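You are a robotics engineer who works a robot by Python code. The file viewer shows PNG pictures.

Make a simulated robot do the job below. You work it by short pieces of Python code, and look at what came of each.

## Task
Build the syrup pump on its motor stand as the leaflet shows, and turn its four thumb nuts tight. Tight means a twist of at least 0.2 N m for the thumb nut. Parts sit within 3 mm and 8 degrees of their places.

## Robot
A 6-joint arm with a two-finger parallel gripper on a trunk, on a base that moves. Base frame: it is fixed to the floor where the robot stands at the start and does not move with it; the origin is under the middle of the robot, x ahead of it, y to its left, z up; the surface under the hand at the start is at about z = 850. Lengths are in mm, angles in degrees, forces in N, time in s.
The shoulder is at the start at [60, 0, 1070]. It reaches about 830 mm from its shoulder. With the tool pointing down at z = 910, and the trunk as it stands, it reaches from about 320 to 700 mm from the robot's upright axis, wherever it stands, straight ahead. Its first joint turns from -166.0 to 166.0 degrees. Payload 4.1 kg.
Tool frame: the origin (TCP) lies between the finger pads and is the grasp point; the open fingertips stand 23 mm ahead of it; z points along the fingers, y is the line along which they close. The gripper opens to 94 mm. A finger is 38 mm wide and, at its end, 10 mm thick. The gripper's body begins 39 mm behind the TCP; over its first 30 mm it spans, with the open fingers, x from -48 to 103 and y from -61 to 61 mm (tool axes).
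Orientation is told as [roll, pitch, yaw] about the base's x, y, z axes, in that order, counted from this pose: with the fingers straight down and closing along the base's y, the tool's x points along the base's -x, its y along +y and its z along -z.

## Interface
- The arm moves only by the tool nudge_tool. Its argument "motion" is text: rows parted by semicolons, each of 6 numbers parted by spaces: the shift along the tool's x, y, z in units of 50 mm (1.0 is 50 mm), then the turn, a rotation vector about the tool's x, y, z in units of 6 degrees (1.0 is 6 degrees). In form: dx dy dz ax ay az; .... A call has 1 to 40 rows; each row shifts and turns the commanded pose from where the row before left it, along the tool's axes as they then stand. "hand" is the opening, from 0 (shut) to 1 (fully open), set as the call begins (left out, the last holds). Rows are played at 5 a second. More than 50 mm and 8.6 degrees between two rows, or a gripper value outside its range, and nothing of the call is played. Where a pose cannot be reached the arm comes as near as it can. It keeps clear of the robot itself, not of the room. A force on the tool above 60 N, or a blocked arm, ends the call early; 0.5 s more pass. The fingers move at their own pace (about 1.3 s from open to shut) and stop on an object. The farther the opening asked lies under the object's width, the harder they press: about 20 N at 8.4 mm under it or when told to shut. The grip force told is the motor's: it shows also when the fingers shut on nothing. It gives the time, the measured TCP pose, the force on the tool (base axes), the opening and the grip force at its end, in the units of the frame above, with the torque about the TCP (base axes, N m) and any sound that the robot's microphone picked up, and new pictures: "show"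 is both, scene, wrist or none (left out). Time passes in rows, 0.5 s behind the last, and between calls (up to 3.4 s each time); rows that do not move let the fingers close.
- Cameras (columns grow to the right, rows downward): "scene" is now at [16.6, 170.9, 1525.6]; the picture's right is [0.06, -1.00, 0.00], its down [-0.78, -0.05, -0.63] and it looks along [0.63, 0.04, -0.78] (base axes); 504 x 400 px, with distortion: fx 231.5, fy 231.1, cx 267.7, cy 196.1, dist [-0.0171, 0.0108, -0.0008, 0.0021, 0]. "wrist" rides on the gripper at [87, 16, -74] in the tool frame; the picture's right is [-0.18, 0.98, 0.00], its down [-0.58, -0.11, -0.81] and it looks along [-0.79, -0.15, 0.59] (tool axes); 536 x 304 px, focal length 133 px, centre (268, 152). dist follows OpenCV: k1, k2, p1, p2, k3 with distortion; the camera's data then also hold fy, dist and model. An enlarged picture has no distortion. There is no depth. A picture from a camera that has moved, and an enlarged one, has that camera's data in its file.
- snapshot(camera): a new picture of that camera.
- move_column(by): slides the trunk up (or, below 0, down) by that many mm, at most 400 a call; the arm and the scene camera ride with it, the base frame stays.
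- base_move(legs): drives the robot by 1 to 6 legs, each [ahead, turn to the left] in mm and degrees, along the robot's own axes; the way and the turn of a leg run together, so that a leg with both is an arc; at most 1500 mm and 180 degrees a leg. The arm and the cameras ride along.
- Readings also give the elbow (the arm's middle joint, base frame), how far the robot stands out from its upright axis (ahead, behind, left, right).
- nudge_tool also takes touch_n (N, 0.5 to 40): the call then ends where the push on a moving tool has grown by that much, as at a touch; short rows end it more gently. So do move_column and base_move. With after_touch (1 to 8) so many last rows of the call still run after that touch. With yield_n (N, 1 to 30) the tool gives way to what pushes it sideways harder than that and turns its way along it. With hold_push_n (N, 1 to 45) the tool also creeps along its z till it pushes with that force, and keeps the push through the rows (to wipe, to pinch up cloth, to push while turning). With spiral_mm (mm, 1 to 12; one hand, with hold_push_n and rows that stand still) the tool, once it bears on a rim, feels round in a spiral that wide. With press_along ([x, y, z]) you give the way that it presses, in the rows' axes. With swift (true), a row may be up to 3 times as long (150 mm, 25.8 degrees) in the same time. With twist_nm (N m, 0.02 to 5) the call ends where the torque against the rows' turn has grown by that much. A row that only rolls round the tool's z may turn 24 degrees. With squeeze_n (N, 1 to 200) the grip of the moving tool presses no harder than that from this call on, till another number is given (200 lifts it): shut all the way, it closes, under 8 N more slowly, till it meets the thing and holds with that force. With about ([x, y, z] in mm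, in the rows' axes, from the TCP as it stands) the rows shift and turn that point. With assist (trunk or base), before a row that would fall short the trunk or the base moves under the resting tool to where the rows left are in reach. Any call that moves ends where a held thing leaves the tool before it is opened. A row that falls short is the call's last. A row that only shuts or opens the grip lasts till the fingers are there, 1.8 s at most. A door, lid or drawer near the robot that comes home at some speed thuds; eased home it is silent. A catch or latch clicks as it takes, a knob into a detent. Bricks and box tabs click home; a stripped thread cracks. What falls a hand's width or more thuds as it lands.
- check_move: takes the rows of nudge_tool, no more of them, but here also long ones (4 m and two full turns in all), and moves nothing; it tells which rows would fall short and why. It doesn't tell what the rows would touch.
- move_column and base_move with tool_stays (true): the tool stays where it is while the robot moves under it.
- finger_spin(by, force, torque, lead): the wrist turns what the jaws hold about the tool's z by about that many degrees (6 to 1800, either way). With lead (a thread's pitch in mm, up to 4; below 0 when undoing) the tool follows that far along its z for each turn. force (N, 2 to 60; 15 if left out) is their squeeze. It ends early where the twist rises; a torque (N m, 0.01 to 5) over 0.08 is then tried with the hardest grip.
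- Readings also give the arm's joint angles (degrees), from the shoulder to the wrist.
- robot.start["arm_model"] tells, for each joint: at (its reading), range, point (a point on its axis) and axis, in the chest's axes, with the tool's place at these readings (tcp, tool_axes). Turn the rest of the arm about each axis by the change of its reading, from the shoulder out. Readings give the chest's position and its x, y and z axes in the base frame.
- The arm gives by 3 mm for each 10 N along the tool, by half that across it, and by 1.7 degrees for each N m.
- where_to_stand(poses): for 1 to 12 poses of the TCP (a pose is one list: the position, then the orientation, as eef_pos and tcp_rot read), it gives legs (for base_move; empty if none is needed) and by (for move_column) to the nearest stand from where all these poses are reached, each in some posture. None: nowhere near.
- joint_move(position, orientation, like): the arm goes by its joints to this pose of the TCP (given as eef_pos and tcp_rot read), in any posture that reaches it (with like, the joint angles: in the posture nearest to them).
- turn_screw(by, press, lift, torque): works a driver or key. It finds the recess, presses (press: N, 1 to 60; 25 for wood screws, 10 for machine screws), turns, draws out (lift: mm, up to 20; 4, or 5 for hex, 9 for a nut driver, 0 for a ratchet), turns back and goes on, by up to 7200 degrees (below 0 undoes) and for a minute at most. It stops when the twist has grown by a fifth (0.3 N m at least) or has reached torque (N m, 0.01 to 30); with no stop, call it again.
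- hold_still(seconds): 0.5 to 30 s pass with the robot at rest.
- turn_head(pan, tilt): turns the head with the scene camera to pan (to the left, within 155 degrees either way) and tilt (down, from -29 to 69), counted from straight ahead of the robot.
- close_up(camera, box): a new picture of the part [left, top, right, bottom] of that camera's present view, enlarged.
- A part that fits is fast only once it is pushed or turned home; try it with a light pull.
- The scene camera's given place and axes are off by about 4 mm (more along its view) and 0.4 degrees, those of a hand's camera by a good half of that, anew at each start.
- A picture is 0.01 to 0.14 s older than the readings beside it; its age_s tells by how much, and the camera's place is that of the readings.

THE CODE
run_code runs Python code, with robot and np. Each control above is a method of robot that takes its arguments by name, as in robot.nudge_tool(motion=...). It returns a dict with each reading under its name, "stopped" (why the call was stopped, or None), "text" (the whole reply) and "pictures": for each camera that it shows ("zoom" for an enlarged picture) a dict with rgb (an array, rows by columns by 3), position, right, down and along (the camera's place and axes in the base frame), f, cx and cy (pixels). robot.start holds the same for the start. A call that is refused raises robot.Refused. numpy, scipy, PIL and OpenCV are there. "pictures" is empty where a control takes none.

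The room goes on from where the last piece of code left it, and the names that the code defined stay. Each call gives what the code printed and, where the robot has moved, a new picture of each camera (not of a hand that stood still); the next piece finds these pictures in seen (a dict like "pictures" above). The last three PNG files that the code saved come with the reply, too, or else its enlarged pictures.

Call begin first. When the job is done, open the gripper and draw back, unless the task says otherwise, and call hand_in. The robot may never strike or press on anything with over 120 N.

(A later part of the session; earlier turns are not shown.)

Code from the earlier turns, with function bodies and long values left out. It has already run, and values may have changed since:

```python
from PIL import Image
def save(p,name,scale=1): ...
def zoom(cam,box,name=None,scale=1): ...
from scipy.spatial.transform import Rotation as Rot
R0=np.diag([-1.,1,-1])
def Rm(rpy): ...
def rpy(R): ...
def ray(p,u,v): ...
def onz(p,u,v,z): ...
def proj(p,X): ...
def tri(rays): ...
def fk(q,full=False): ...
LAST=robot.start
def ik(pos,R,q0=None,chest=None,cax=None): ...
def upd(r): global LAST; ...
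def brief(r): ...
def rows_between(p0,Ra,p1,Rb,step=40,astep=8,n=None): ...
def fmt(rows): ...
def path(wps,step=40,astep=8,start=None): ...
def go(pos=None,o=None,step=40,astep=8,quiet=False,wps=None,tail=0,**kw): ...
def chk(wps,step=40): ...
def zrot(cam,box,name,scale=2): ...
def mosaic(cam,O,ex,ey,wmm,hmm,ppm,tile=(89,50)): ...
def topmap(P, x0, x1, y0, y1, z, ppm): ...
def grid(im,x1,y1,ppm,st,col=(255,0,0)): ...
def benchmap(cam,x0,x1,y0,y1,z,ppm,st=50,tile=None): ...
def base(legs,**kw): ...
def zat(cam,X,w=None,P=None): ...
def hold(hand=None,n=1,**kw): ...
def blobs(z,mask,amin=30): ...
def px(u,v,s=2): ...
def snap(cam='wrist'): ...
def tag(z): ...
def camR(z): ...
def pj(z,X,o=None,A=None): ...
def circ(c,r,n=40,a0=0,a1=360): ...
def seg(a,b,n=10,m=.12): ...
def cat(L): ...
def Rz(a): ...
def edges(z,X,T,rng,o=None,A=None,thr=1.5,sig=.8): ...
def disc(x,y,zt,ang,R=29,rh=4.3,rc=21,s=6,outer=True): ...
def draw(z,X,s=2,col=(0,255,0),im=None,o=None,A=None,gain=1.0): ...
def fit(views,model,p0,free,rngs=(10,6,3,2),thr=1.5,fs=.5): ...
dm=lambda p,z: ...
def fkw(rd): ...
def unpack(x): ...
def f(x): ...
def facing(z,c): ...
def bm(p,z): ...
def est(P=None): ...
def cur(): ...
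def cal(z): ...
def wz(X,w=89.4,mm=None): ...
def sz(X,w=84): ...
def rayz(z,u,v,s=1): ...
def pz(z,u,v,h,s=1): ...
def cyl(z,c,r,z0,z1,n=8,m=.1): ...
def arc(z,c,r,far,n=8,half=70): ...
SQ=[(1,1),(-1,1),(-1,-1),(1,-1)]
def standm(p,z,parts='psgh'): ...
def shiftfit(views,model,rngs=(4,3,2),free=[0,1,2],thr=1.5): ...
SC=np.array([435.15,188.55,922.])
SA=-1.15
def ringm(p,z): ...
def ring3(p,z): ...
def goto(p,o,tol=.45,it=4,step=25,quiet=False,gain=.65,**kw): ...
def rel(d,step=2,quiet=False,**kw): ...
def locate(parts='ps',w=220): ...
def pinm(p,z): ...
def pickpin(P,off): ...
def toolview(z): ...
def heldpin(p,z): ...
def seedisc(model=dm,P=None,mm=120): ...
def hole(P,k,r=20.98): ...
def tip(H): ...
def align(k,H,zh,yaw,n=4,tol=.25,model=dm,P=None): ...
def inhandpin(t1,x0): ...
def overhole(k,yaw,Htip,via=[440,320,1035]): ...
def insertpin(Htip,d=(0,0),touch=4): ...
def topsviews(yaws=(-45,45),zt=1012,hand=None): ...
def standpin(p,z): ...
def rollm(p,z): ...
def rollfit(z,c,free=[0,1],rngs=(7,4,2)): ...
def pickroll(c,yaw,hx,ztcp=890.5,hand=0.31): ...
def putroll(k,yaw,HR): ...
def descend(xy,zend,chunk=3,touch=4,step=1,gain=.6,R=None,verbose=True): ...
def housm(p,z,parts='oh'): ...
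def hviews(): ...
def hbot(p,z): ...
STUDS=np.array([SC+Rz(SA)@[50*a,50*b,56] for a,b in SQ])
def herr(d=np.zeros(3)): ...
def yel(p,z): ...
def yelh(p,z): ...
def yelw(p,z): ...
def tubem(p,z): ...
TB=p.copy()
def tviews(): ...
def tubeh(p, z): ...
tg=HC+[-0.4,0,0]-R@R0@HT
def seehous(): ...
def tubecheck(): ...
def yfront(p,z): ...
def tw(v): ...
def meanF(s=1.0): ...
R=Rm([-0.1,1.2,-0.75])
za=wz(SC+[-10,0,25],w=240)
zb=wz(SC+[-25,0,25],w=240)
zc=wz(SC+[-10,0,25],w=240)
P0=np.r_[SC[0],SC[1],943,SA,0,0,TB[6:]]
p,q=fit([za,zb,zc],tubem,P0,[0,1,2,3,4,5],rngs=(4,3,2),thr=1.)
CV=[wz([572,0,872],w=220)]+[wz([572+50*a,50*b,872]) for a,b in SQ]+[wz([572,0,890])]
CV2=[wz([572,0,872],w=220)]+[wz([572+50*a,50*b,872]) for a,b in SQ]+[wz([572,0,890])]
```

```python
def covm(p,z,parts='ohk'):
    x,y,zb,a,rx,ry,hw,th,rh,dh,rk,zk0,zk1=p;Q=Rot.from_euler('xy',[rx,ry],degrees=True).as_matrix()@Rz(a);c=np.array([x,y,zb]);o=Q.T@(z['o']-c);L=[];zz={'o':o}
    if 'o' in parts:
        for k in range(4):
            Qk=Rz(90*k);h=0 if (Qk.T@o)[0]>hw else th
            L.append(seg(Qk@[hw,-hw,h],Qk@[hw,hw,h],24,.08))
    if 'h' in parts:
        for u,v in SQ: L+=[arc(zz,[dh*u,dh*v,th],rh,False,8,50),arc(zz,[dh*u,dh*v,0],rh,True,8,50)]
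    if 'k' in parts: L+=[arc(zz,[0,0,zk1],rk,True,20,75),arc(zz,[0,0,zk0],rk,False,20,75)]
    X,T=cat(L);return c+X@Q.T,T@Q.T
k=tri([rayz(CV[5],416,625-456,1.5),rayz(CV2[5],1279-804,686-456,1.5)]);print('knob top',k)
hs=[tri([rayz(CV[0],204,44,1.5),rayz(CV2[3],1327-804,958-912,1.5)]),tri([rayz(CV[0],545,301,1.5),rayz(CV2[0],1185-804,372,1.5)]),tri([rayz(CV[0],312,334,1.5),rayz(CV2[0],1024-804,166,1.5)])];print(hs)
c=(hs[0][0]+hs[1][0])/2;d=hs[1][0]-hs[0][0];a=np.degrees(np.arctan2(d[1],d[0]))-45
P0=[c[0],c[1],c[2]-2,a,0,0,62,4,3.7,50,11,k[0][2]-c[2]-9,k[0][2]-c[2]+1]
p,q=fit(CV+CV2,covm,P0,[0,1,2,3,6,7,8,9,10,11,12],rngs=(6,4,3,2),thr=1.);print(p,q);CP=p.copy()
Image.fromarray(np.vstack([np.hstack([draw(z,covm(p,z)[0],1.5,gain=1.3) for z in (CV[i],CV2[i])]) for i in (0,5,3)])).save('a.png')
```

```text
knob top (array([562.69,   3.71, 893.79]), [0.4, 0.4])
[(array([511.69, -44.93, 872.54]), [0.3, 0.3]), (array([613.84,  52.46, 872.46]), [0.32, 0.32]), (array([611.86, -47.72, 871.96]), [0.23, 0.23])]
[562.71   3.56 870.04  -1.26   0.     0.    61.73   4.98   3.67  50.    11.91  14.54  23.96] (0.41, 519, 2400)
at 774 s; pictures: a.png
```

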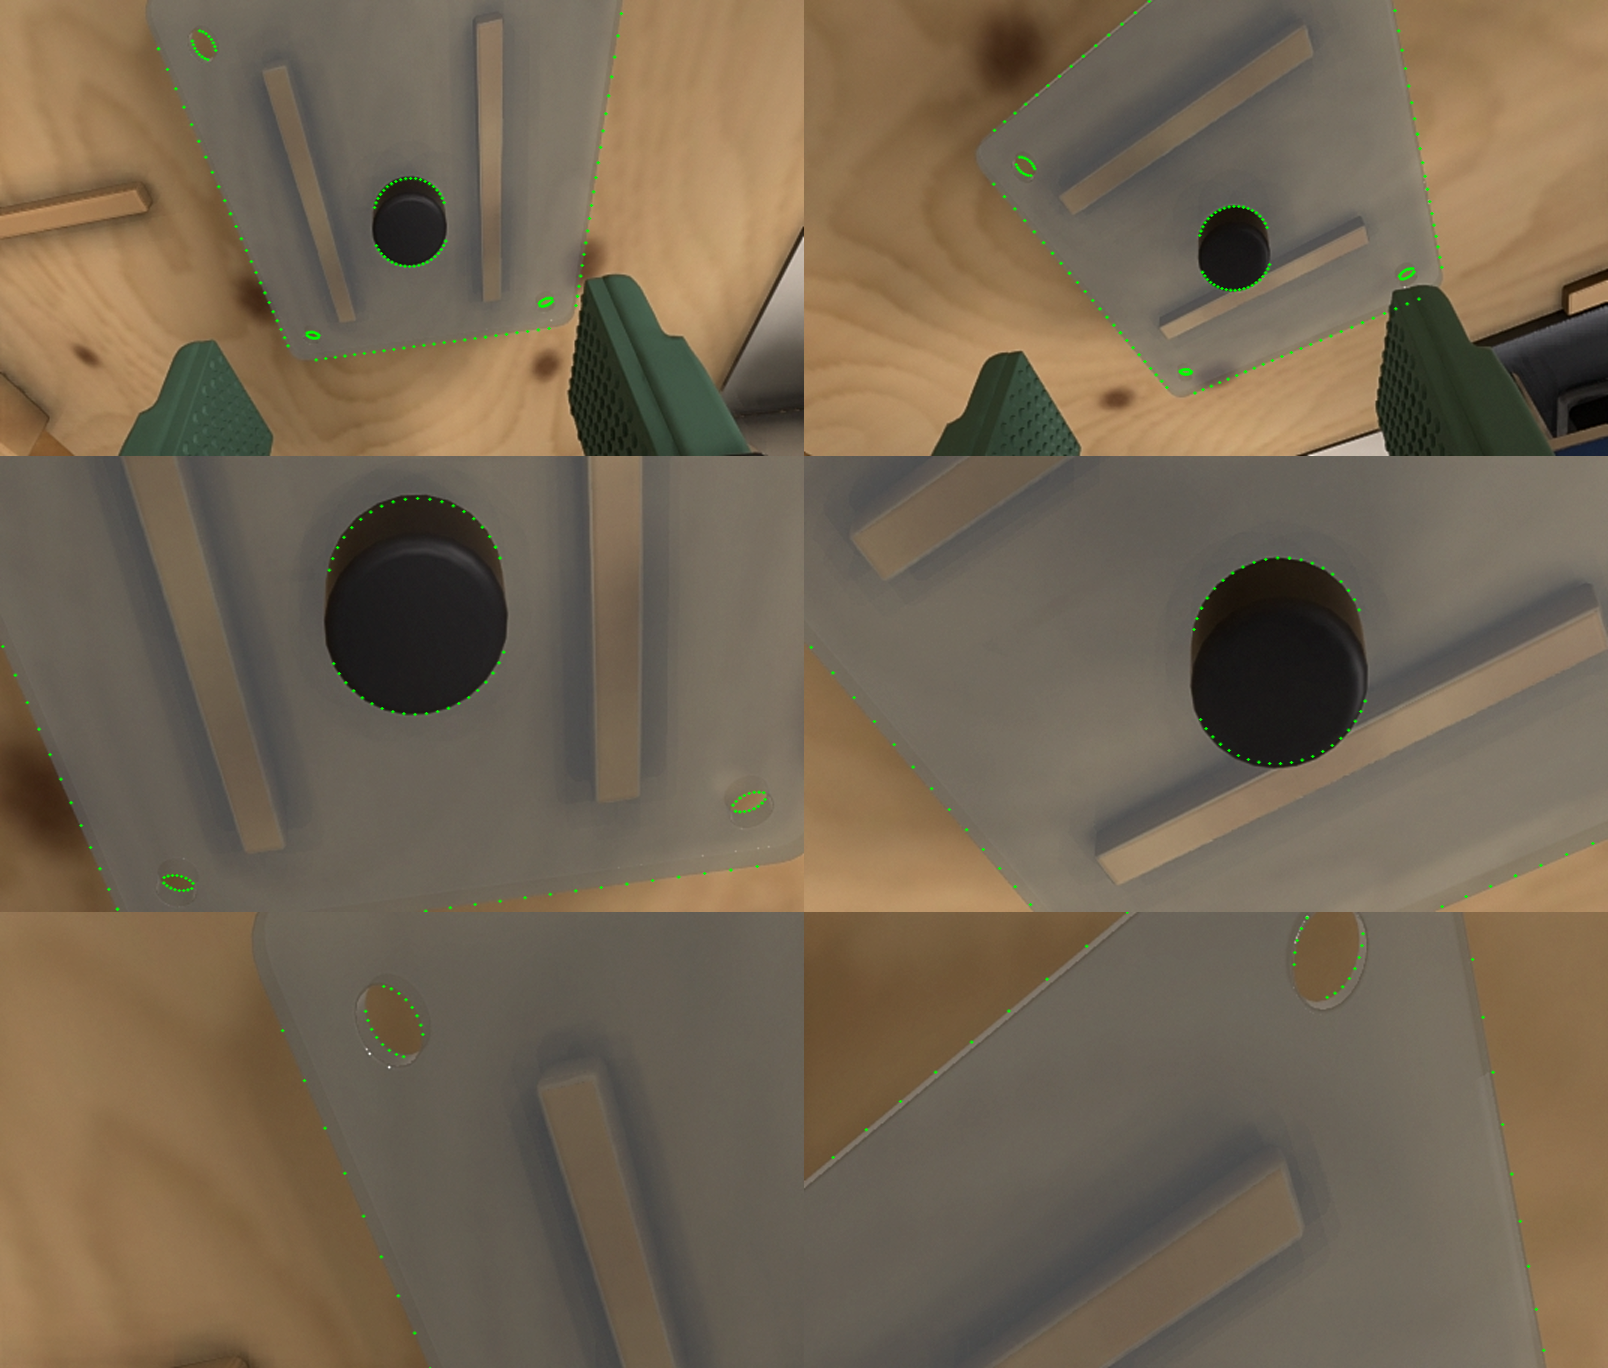

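```python
goto([CP[0],CP[1],935],[0,0,CP[3]],hand=0.38,it=2)
descend(CP,903.5,chunk=11,step=2.5)
r=hold(0,squeeze_n=200,n=3);t1,R1=est();Q=(R1@R0).T
rel([0,0,40],step=5)
def cviews():
    t,R=est();return [toolview(wz(t+R@R0@np.array(c),mm=m)) for c,m in (([-50,-50,-31],50),([-50,50,-31],50),([50,-50,-31],100),([50,50,-31],100),([-10,0,-31],260),([0,0,-15],70))]
p0=CP.copy();p0[:3]=Q@(CP[:3]-t1);p0[3]=CP[3]-rpy(R1)[2];print(p0[:4])
cv=cviews();pc,q=fit(cv,covm,p0,[0,1,2,3,4,5],rngs=(8,5,3,2),thr=1.);print(pc[:6],q)
Image.fromarray(np.vstack([np.hstack([draw(z,covm(pc,z)[0],1.5,gain=1.3) for z in cv[i:i+2]]) for i in (0,2,4)])).save('a.png')
```

```text
at [562.29   3.58 934.45] [ 0.04  0.3  -1.27] err [-0.42  0.01 -0.55] tries 1 F [-0.2, 0.5, -0.3] w 35.7
z 924.3 exy [ 0.57 -0.26] F [-0.8, 0.2, -0.3] M [0.01, 0.01, 0.0] w 35.7  
z 912.8 exy [-0.68  0.14] F [-0.6, -0.6, -0.6] M [0.01, 0.01, 0.03] w 35.7  
z 903.5 exy [ 0.5  -0.33] F [0.9, -0.2, -0.2] M [-0.04, 0.0, 0.01] w 35.7  
t 780.9 pos [562.7, 2.9, 903.0] rot [0.0, 0.2, -1.2] F [0.3, -0.3, -0.2] M [-0.03, 0.01, 0.03] w 22.8 g 19.8 | stop: None
    mean force: [-0.05, 0.08, -0.1] / joints allow a turn about the tool's z of: [180.0, -160.0]
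now [563.23   3.38 943.39] [ 0.04  0.17 -1.19] F [0.9, -0.1, -1.3] M [0.0, 0.01, 0.03] w 22.8 
[ -0.48   0.64 -33.47  -0.02]
[ -0.88   0.2  -33.56  -0.03   0.07  -0.29] (0.31, 228, 1200)
at 783 s; pictures: scene, wrist, a.png
```

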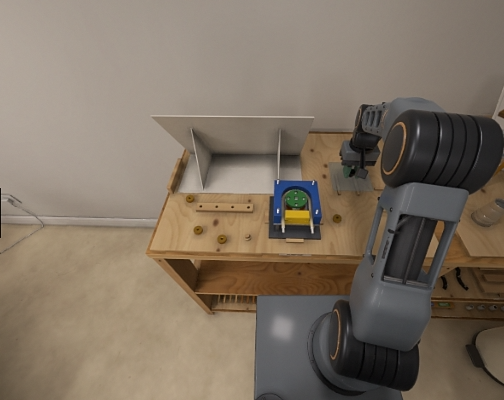

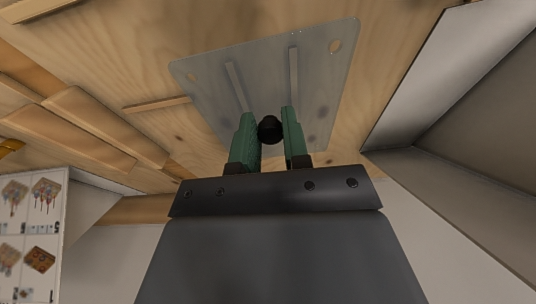

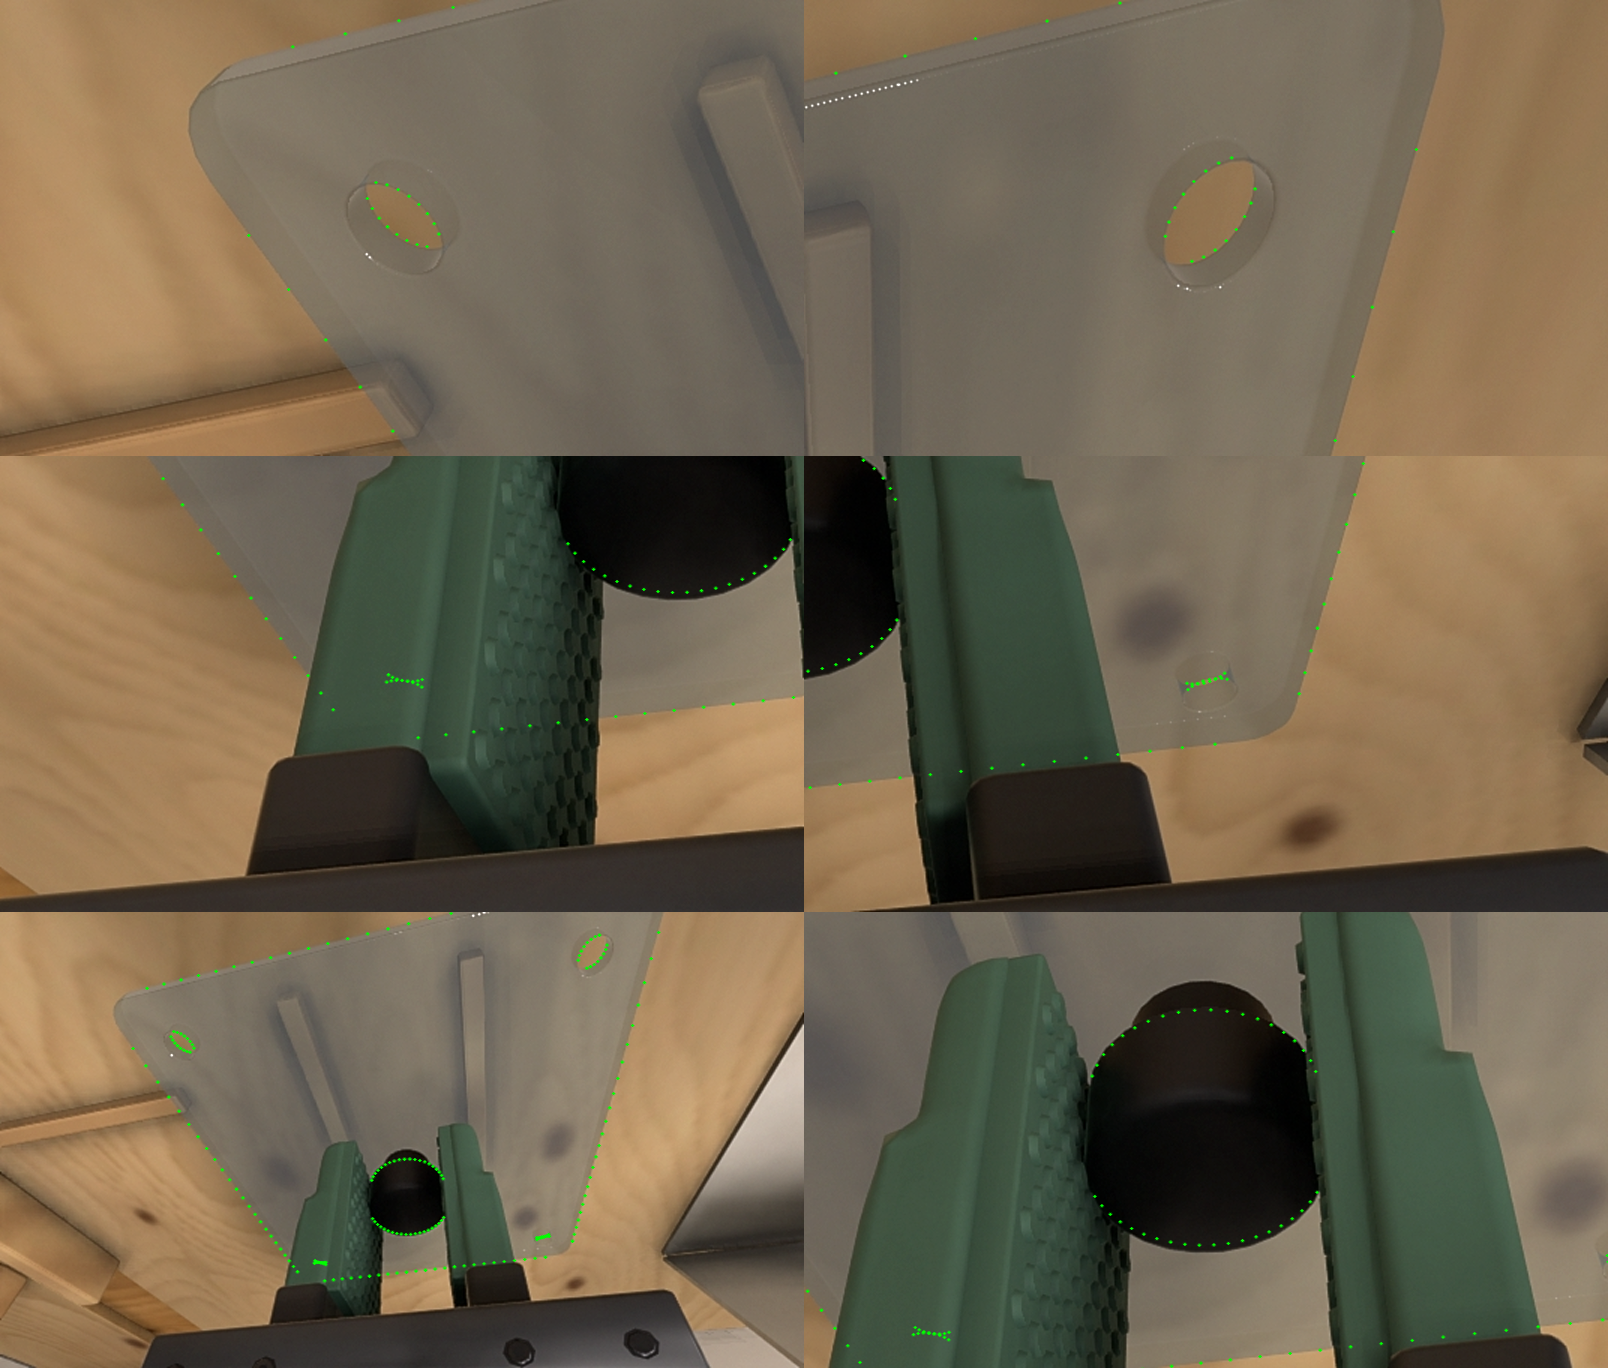

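```python
HCv=np.array([-0.8,0.2,-33.55]);R=Rm([0,0.15,SA-pc[3]]);tg=SC-R@R0@HCv;print(tg)
go(wps=[([540,3,1000],None),([450,10,1035],None),([tg[0],tg[1],1035],R)],step=22,quiet=True)
r=descend(tg,1015,chunk=7,step=1.5,R=R,touch=3)
pc2,q=fit(cviews(),covm,pc,[0,1,2,3,4,5],rngs=(4,3,2),thr=1.);print(pc2[:6],q)
t,Rt=est()
zs=[wz(STUDS[2],mm=50),wz(STUDS[1],mm=50)]
ims=[]
for z,s in zip(zs,(STUDS[2],STUDS[1])):
    im=draw(z,np.vstack([circ(s+[0,0,.5],2.2,16)[0],cyl(z,s,3,962,977)[0]]),1.5,gain=1.5)
    hx=[t+Rt@R0@(HCv+[-50,50*b,0]) for b in (1,-1)];im=draw(z,np.vstack([circ(h,3.7,20)[0] for h in hx]),1.5,(255,255,0),im);ims.append(im)
print(hx[0]-STUDS[1],hx[1]-STUDS[2],rpy(Rt))
Image.fromarray(np.hstack(ims)).save('a.png')
```

```text
[436.03 188.33 955.55]
z 1027.7 exy [-0.15  0.4 ] F [0.7, -0.6, -0.8] M [0.01, 0.01, -0.04] w 22.8  
z 1021.2 exy [0.17 1.27] F [-0.5, -0.2, -0.7] M [0.02, 0.0, 0.01] w 22.8  
z 1014.5 exy [ 0.17 -0.61] F [0.4, 0.7, -1.0] M [0.0, -0.03, -0.02] w 22.8  
[ -0.89   0.19 -33.53  -0.03   0.11  -0.27] (0.35, 216, 1200)
[ 0.13 -0.62  3.1 ] [ 0.09 -0.61  3.19] [-0.05  0.24 -1.18]
at 791 s; pictures: scene, wrist, a.png
```

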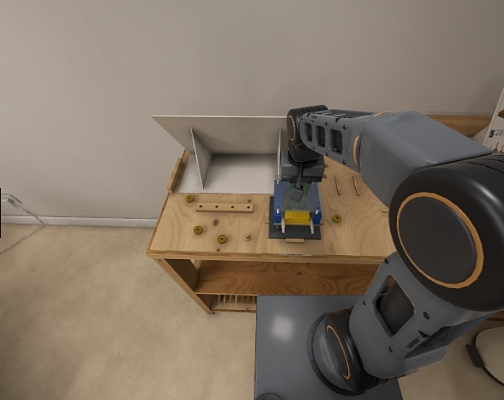

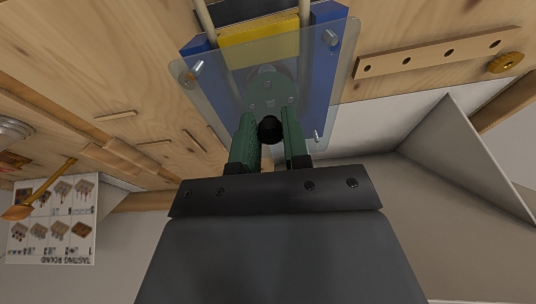

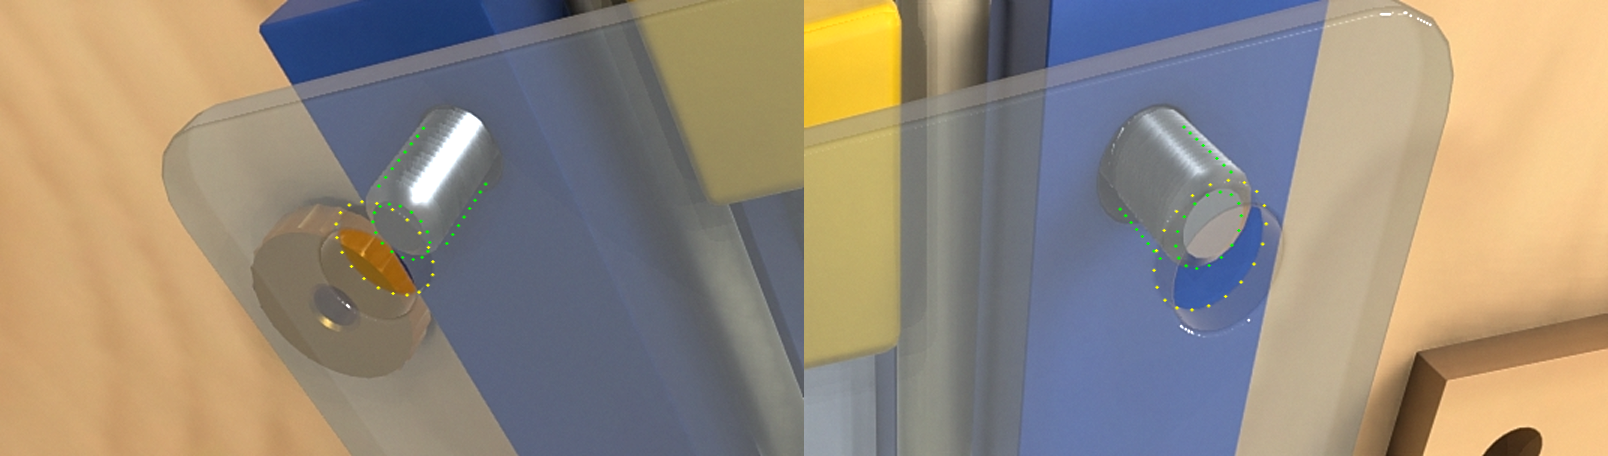

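```python
tg[:2]+=[-0.15,0.15]
r=descend(tg,1004,chunk=2.7,step=.6,R=R,touch=3)
if not r['stopped']: r=descend(tg,992.5,chunk=6,step=.6,R=R,touch=4)
print(est()[0],'cover bottom',est()[0][2]-33.55)
```

```text
z 1012.2 exy [ 0.84 -0.92] F [0.4, -0.1, -0.8] M [0.01, -0.02, -0.02] w 22.8  
z 1009.4 exy [-0.56  0.37] F [-0.2, -1.9, -0.9] M [-0.03, 0.01, 0.05] w 22.8  
z 1007.1 exy [-0.06  0.49] F [-0.2, 0.8, -0.8] M [-0.03, 0.01, 0.0] w 22.8  
z 1005.1 exy [ 0.49 -0.45] F [0.1, -0.2, 0.2] M [0.02, 0.03, 0.02] w 22.8  
z 1003.2 exy [ 0.3  -0.19] F [-0.3, 0.1, -0.9] M [-0.01, -0.01, 0.04] w 22.8  
z 997.9 exy [-0.34  0.31] F [-0.5, -0.4, -0.7] M [-0.02, 0.01, -0.01] w 22.8  
z 995.4 exy [-0.32 -0.18] F [-0.5, -0.7, 0.4] M [-0.01, 0.0, -0.01] w 22.8 STOP stopped in row 9: the force on the tool changed by as much a 
[435.57 188.3  995.45] cover bottom 961.8962318593834
at 801 s; pictures: scene, wrist
```

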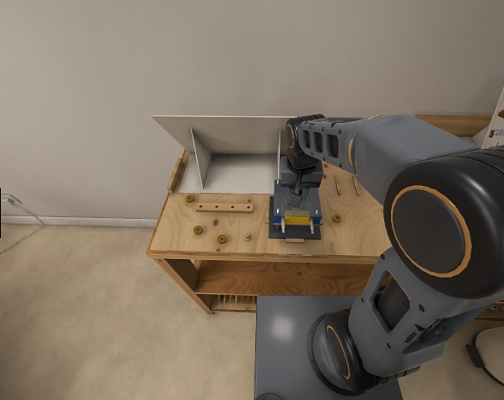

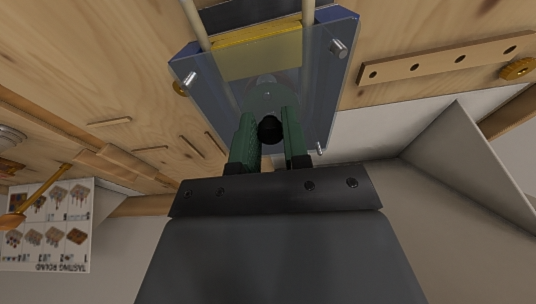

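```python
hold(0.38,n=2);rel([0,0,45],step=8)
z=wz(SC+[0,0,40],w=220);za=draw(z,np.zeros((0,3)),1.5,gain=1.4);sc=sz(SC+[0,0,40]);save(sc,'b.png',2)
go(wps=[([425,55,1035],[0,0,60]),([425,52,950],[0,0,60])],quiet=True,tail=1,step=25,hand=0.45);n1=wz([425,55,868])
go([425,52,930],[0,0,0],quiet=True,tail=1);n2=wz([425,55,868])
Image.fromarray(np.vstack([draw(z,np.zeros((0,3)),2,gain=1.4) for z in (n1,n2)])).save('a.png');Image.fromarray(za).save('c.png')
```

```text
t 802.3 pos [435.3, 189.2, 994.8] rot [0.1, 0.1, -1.2] F [-0.5, -0.2, 0.3] M [0.01, 0.01, 0.01] w 35.9 g 0.0 | stop: None
    mean force: [0.17, 0.14, 0.2] / joints allow a turn about the tool's z of: [150.0, -180.0]
now [ 435.67  188.88 1040.54] [ 0.01  0.14 -1.25] F [-0.8, -0.5, -0.2] M [0.02, -0.02, 0.02] w 35.9
at 809 s; pictures: scene, wrist, b.png, a.png, c.png
```

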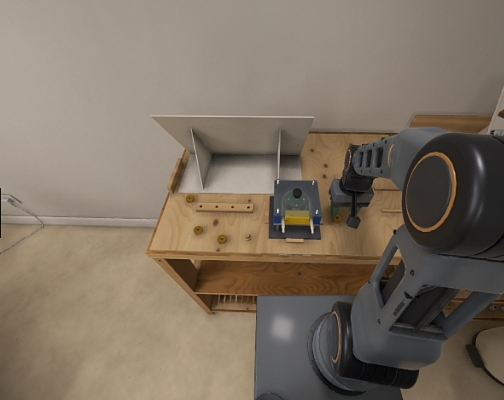

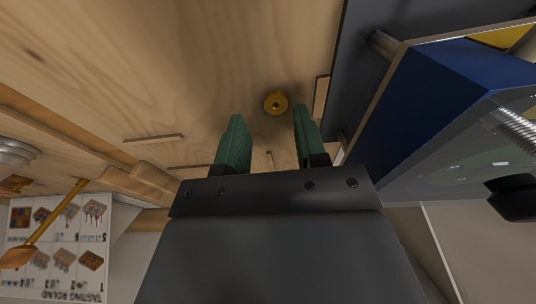

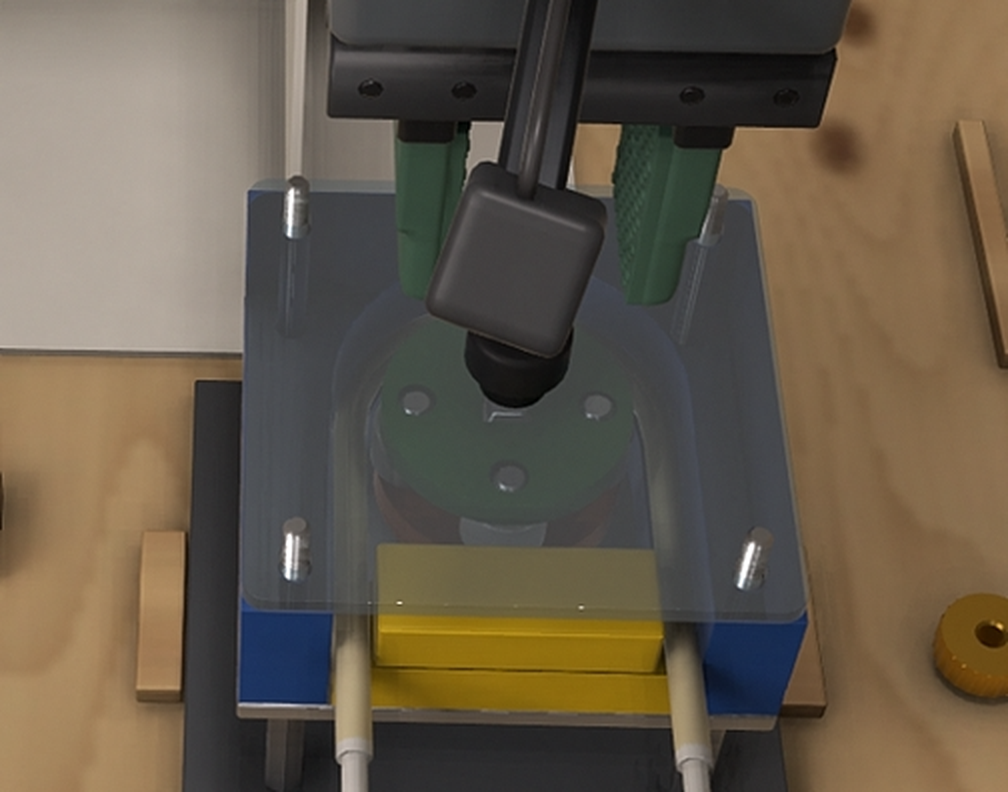

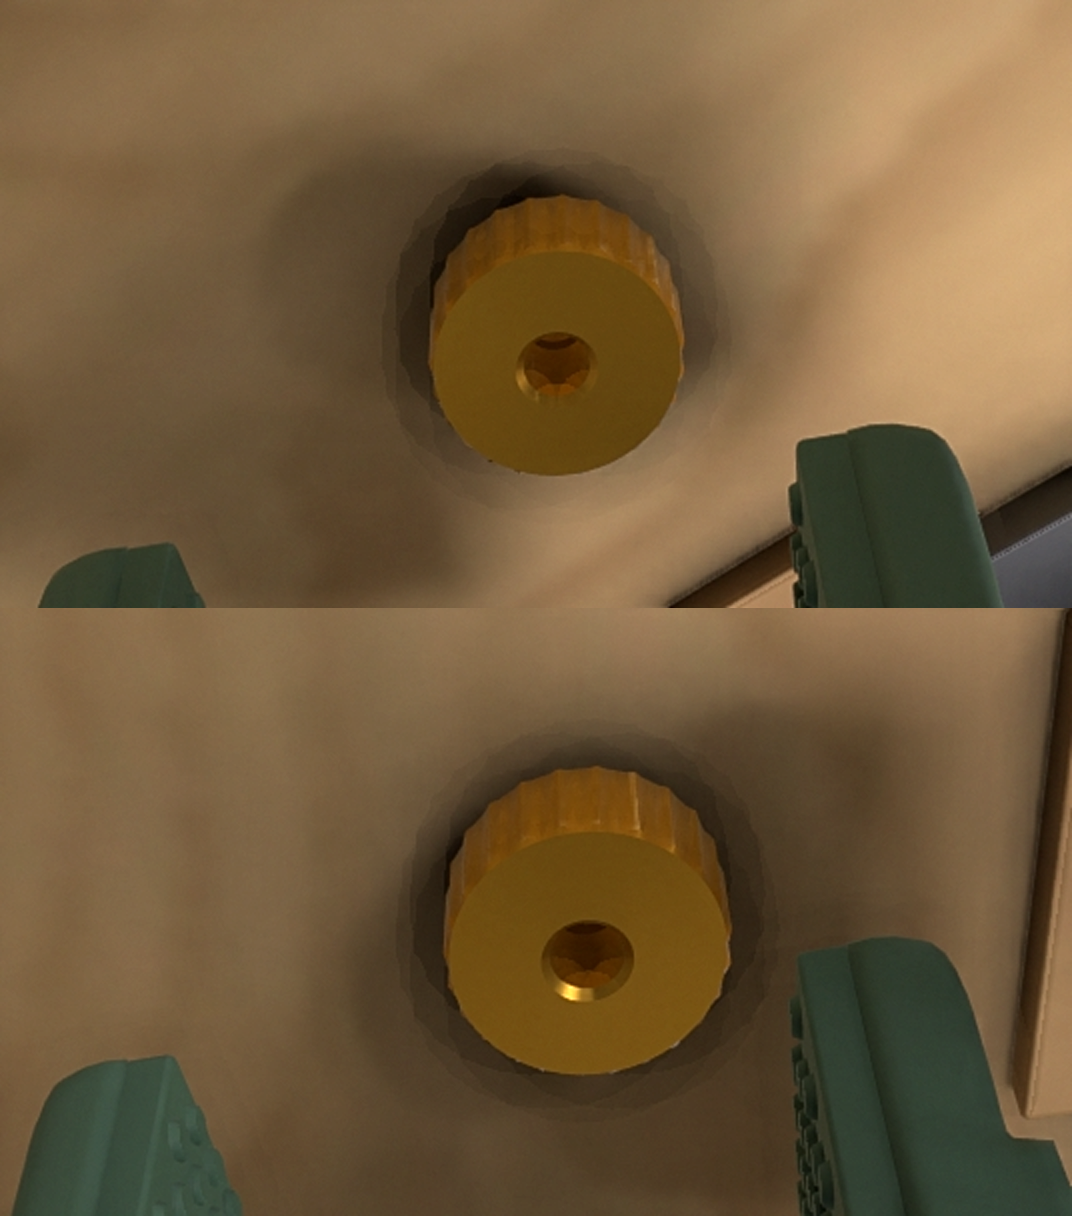

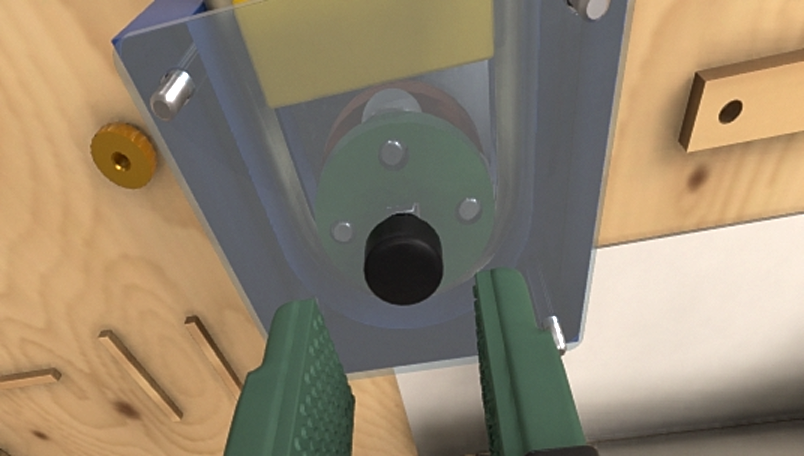

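```python
c0=tri([rayz(n1,556,366,2),rayz(n2,588,961-608,2)]);print(c0)
def nutm(p,z):
    x,y,zt,R,r,zb=p
    return cat([circ([x,y,zt],R,48),circ([x,y,zt],r,20),arc(z,[x,y,zb],R+.2,False,20,60)])
p,q=fit([n1,n2],nutm,[*c0[0],12.8,4.2,862.5],[0,1,2,3,4,5],rngs=(6,4,2),thr=1.);print(p,q);NP=p.copy()
Image.fromarray(np.vstack([draw(z,nutm(p,z)[0],1.5,gain=1.4) for z in (n1,n2)])).save('a.png')
```

```text
(array([425.94,  58.79, 874.4 ]), [0.34, 0.34])
[425.87  58.75 874.89  12.65   4.3  865.22] (0.46, 107, 176)
at 809 s; pictures: a.png
```

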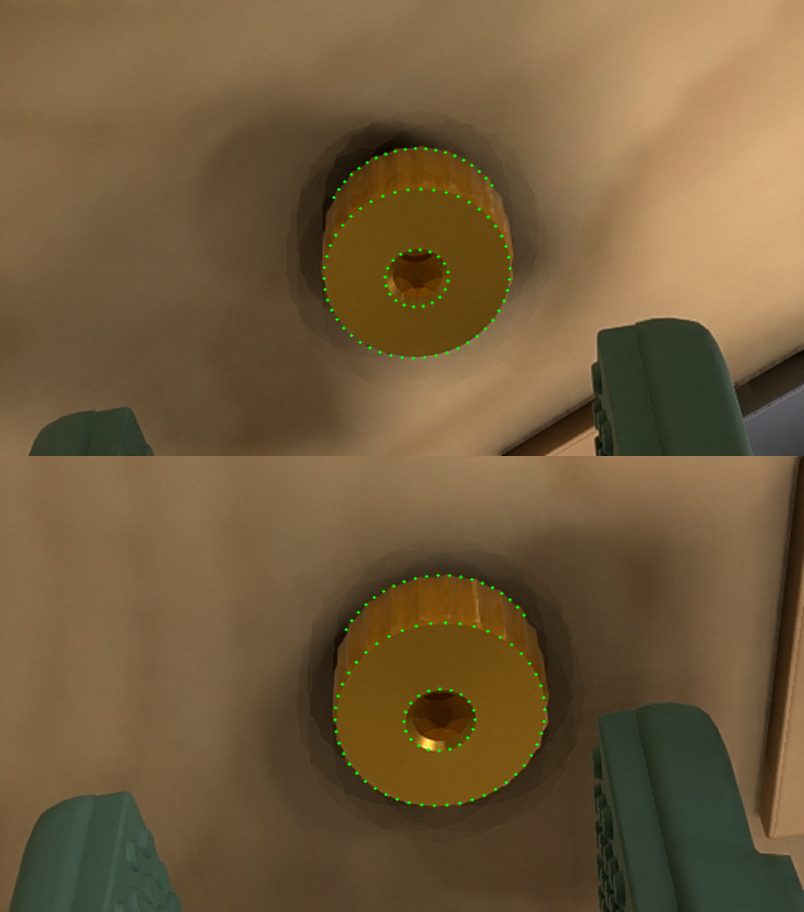

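```python
ND=[12.7,4.3]
def nutfit(z,c,free=[0,1],rngs=(7,4,2)):
    m=lambda p,z:nutm([p[0],p[1],p[2],*ND,p[2]-9.7],z)
    p,q=fit([z],m,c,free,rngs,thr=1.);return p,q,m(p,z)[0]
def picknut(c,yaw):
    R=Rm([0,0,yaw])
    goto([c[0],c[1],925],R,hand=0.38,it=2,quiet=True)
    z=wz([c[0],c[1],870]);p,q,_=nutfit(z,[c[0],c[1],874.8],rngs=(12,7,4,2));print('nut',p,q)
    r=descend(p,889.3,chunk=11,step=2.5,verbose=False,R=R)
    if r['stopped']: return None
    for i in range(3):
        z=wz([p[0],p[1],870]);pp,q,_=nutfit(z,p);e=pp[:2]-est()[0][:2];print('  centring',e)
        if abs((Rz(-yaw)@np.r_[e,0])[0])<.35: break
        rel([e[0]*.7,e[1]*.7,0],quiet=True,tail=1)
    t0=est()[0];r=hold(0,squeeze_n=200,n=2);t1=est()[0];print('grip at',t0,t1)
    rel([0,0,45],step=8,quiet=True)
    tv=toolview(wz(est()[0]+[0,0,-18]));zt=874.8-(t0[2]+t1[2])/2
    p,q,X=nutfit(tv,[0,0,zt]);p2,q2,_=nutfit(tv,p,[0,1,2],(2,2));print('in hand',p,q,p2,q2)
    return (p+p2)/2,draw(tv,X,gain=1.5)
go([425,50,935],[0,0,90],quiet=True)
HN,b=picknut(NP,90);Image.fromarray(b).save('a.png')
```

```text
nut [425.97  59.   874.8 ] (0.41, 63, 88)
  centring [-1.08 -0.37]
  centring [0.   0.74]
  centring [ 0.   -0.64]
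t 820.8 pos [426.3, 59.2, 888.7] rot [-0.1, 0.4, 90.0] F [1.0, -0.1, -0.1] M [0.02, -0.01, 0.02] w 24.9 g 20.0 | stop: None
    mean force: [0.15, -0.24, -0.18] / joints allow a turn about the tool's z of: [260.0, -70.0]
grip at [425.51  59.61 889.46] [425.57  59.18 889.3 ]
in hand [  0.41  -0.09 -14.58] (0.33, 73, 88) [  0.45  -0.1  -14.64] (0.3, 72, 88)
at 822 s; pictures: scene, wrist, a.png
```

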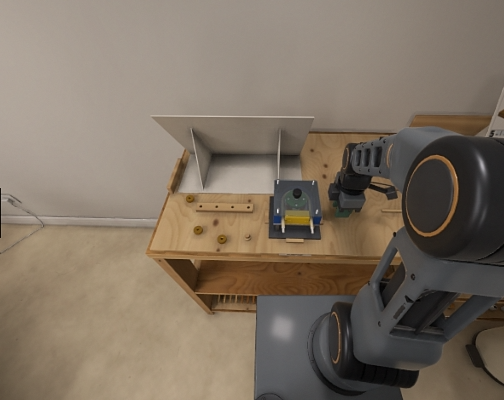

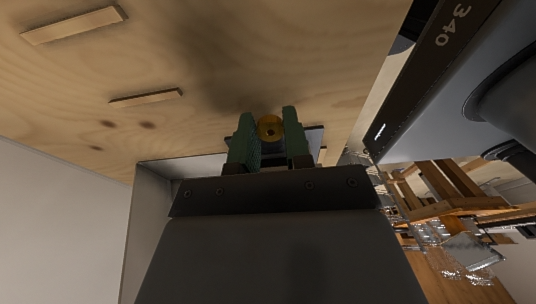

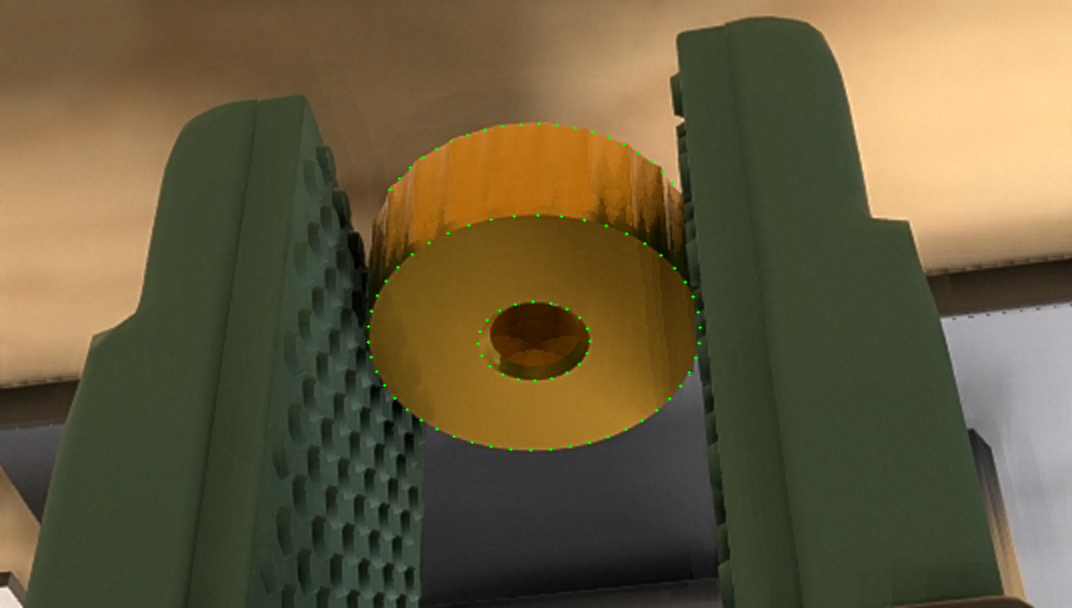

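```python
def onstud(k,HN,yaw=90):
    R=Rm([0,0,yaw]);tg=STUDS[k]-R@R0@HN;t=est()[0]
    go(wps=[([min(t[0],470),t[1],1035],None),([tg[0],tg[1],1035],R)],step=30,quiet=True)
    goto([tg[0],tg[1],1018],R,step=8,it=2,quiet=True)
    z=wz(STUDS[k]+[0,0,-3]);s=STUDS[k]
    m=lambda p,z:cat([cyl(z,p,3,967.5,976,8),arc(z,[p[0],p[1],966.5],3.0,False,8,60)])
    p,q=fit([z],m,s[:2],[0,1],rngs=(4,3,2),thr=1.);print('stud seen',p-s[:2],q);im=draw(z,m(s,z)[0],gain=1.5)
    r=descend(tg,1008.5,chunk=3.5,step=1,R=R,touch=3)
    r=descend(tg,1000,chunk=3,step=.5,R=R,touch=3)
    print('nut bottom',est()[0][2]+HN[2]-12.8);return tg,R,im
tg,R,im=onstud(2,HN);Image.fromarray(im).save('a.png')
```

```text
stud seen [0.19 0.9 ] (0.37, 16, 24)
z 1014.9 exy [ 0.37 -0.62] F [0.2, -0.4, -0.3] M [-0.05, -0.04, -0.02] w 24.9  
z 1010.7 exy [-0.12 -0.44] F [0.2, 0.0, -0.7] M [0.01, 0.01, 0.02] w 24.9  
z 1009.7 exy [ 0.39 -0.09] F [0.6, 0.7, -0.9] M [0.03, -0.02, 0.02] w 24.9  
z 1008.0 exy [0.02 0.29] F [-0.7, -0.5, -0.6] M [0.0, 0.05, 0.04] w 24.9  
z 1005.9 exy [0.4  0.55] F [-0.2, -0.1, -0.5] M [-0.04, -0.02, 0.0] w 24.9  
z 1001.3 exy [ 0.21 -0.1 ] F [-0.6, -0.2, -0.8] M [-0.02, -0.01, 0.02] w 24.9  
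z 1000.5 exy [0.08 0.03] F [-0.4, -0.2, 0.0] M [-0.01, 0.0, 0.02] w 24.9  
nut bottom 973.1088246846854
at 834 s; pictures: scene, wrist, a.png
```

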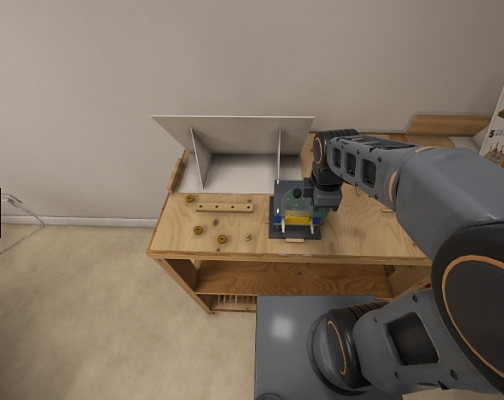

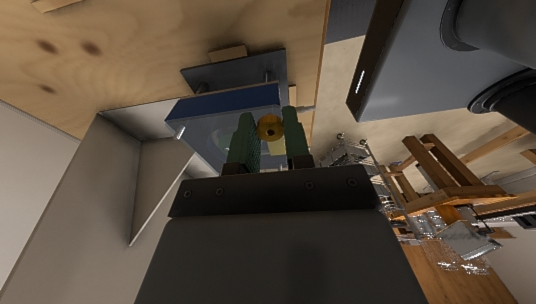

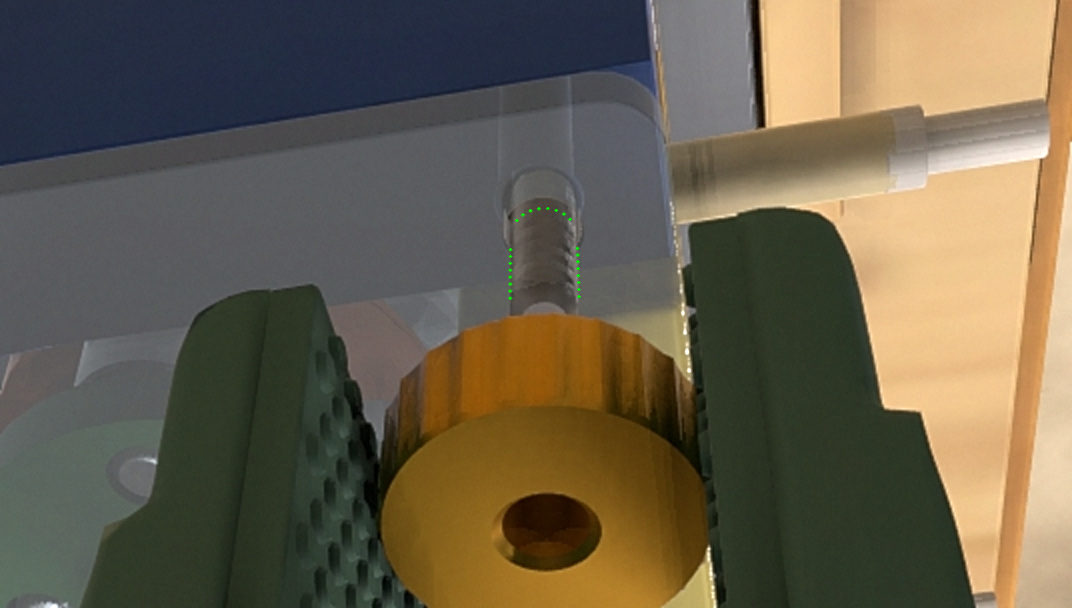

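```python
r=descend(tg,993,chunk=3,step=.4,R=R,touch=3)
print('nut bottom',est()[0][2]+HN[2]-12.8,meanF())
tv=toolview(wz(est()[0]+[0,0,-18]));p,q,X=nutfit(tv,HN,[0,1,2],(4,2));print(p,q)
Image.fromarray(draw(tv,X,gain=1.5)).save('a.png')
```

```text
z 998.5 exy [0.19 0.2 ] F [-0.2, 1.0, -2.1] M [0.0, 0.01, -0.01] w 24.9 STOP stopped in row 7: the force on the tool changed by as much a 
nut bottom 971.0913493944522 [ 0.4   0.58 -1.24]
[  0.9   -0.14 -15.31] (0.15, 68, 88)
at 837 s; pictures: scene, wrist, a.png
```

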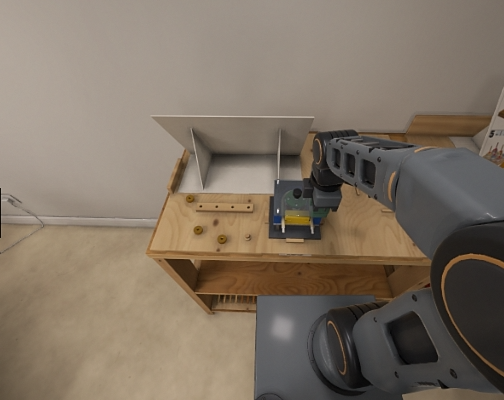

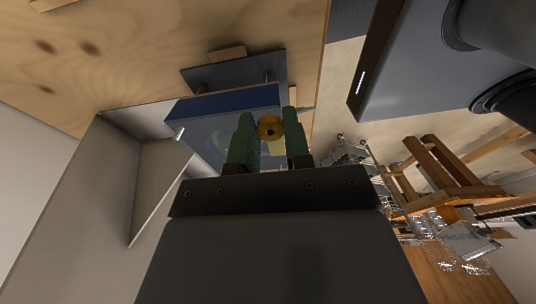

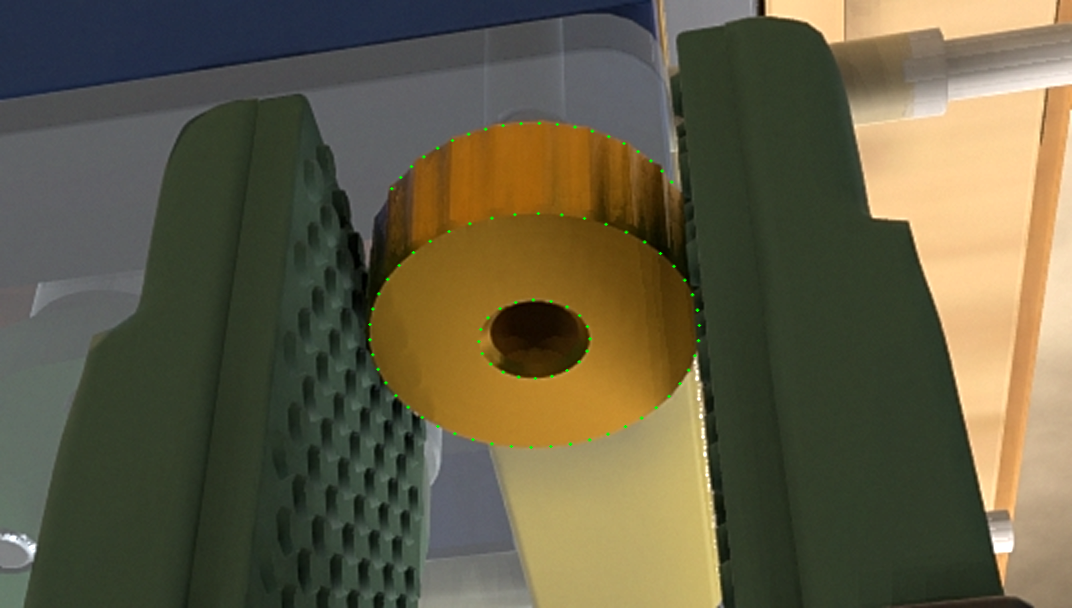

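```python
def nutnow(k,zt0,free=[2]):
    s=STUDS[k];z=wz([s[0],s[1],zt0-4]);p,q,X=nutfit(z,[s[0],s[1],zt0],[0,1,2],(8,5,3,2));p1,q1,_=nutfit(z,[s[0],s[1],p[2]],[2],(6,3,2))
    print('nut top free',p,q,'| on axis',p1[2],'| TCP',est()[0],rpy(est()[1]));return p,draw(z,X,gain=1.5)
p,_=nutnow(2,983.5)
t0=LAST['time'];r=upd(robot.finger_spin(by=360,force=15,torque=0.3,lead=1.0));print(r['text'])
p,im=nutnow(2,982.5);Image.fromarray(im).save('a.png')
```

```text
nut top free [384.47 140.23 983.19] (0.13, 71, 88) | on axis 983.9640712282072 | TCP [384.26 139.33 998.5 ] [-0.27  0.   89.85]
time: 854.0
eef_pos: [386.2, 139.0, 996.1]
tcp_rot: [-0.2, -0.3, -90.1]
wrist_force: [0.0, 0.5, -0.1]
mean force: [0.19, 0.02, -0.01]
moment: [0.0, -0.01, 0.01]
gripper_width: 39.0
grasp_force: 0.1
joint angles: [-8.1, -8.7, 0.0, 130.8, -0.3, 58.0, 99.1]
elbow: [82.1, 94.4, 1325.7]
trunk travel left (down, up): [-439.0, 151.0]
robot x, y, heading: [32.6, 93.2, 0.3]
stands out: [398.0, 261.0, 276.0, 268.0]
chest position: [34.6, 94.3, 1009.0]
chest axes: [[0.9999, 0.011, 0.0], [-0.011, 0.9999, -0.0001], [0.0, 0.0001, 1.0]]
head pan, tilt: [0.0, 52.1]
fingers rolled: 360.0
strokes: 3
nut top free [384.21 138.6  982.49] (0.2, 63, 88) | on axis 983.4699370679479 | TCP [384.35 139.42 997.38] [ -0.21  -0.35 -90.27]
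at 854 s; pictures: scene, wrist, a.png
```

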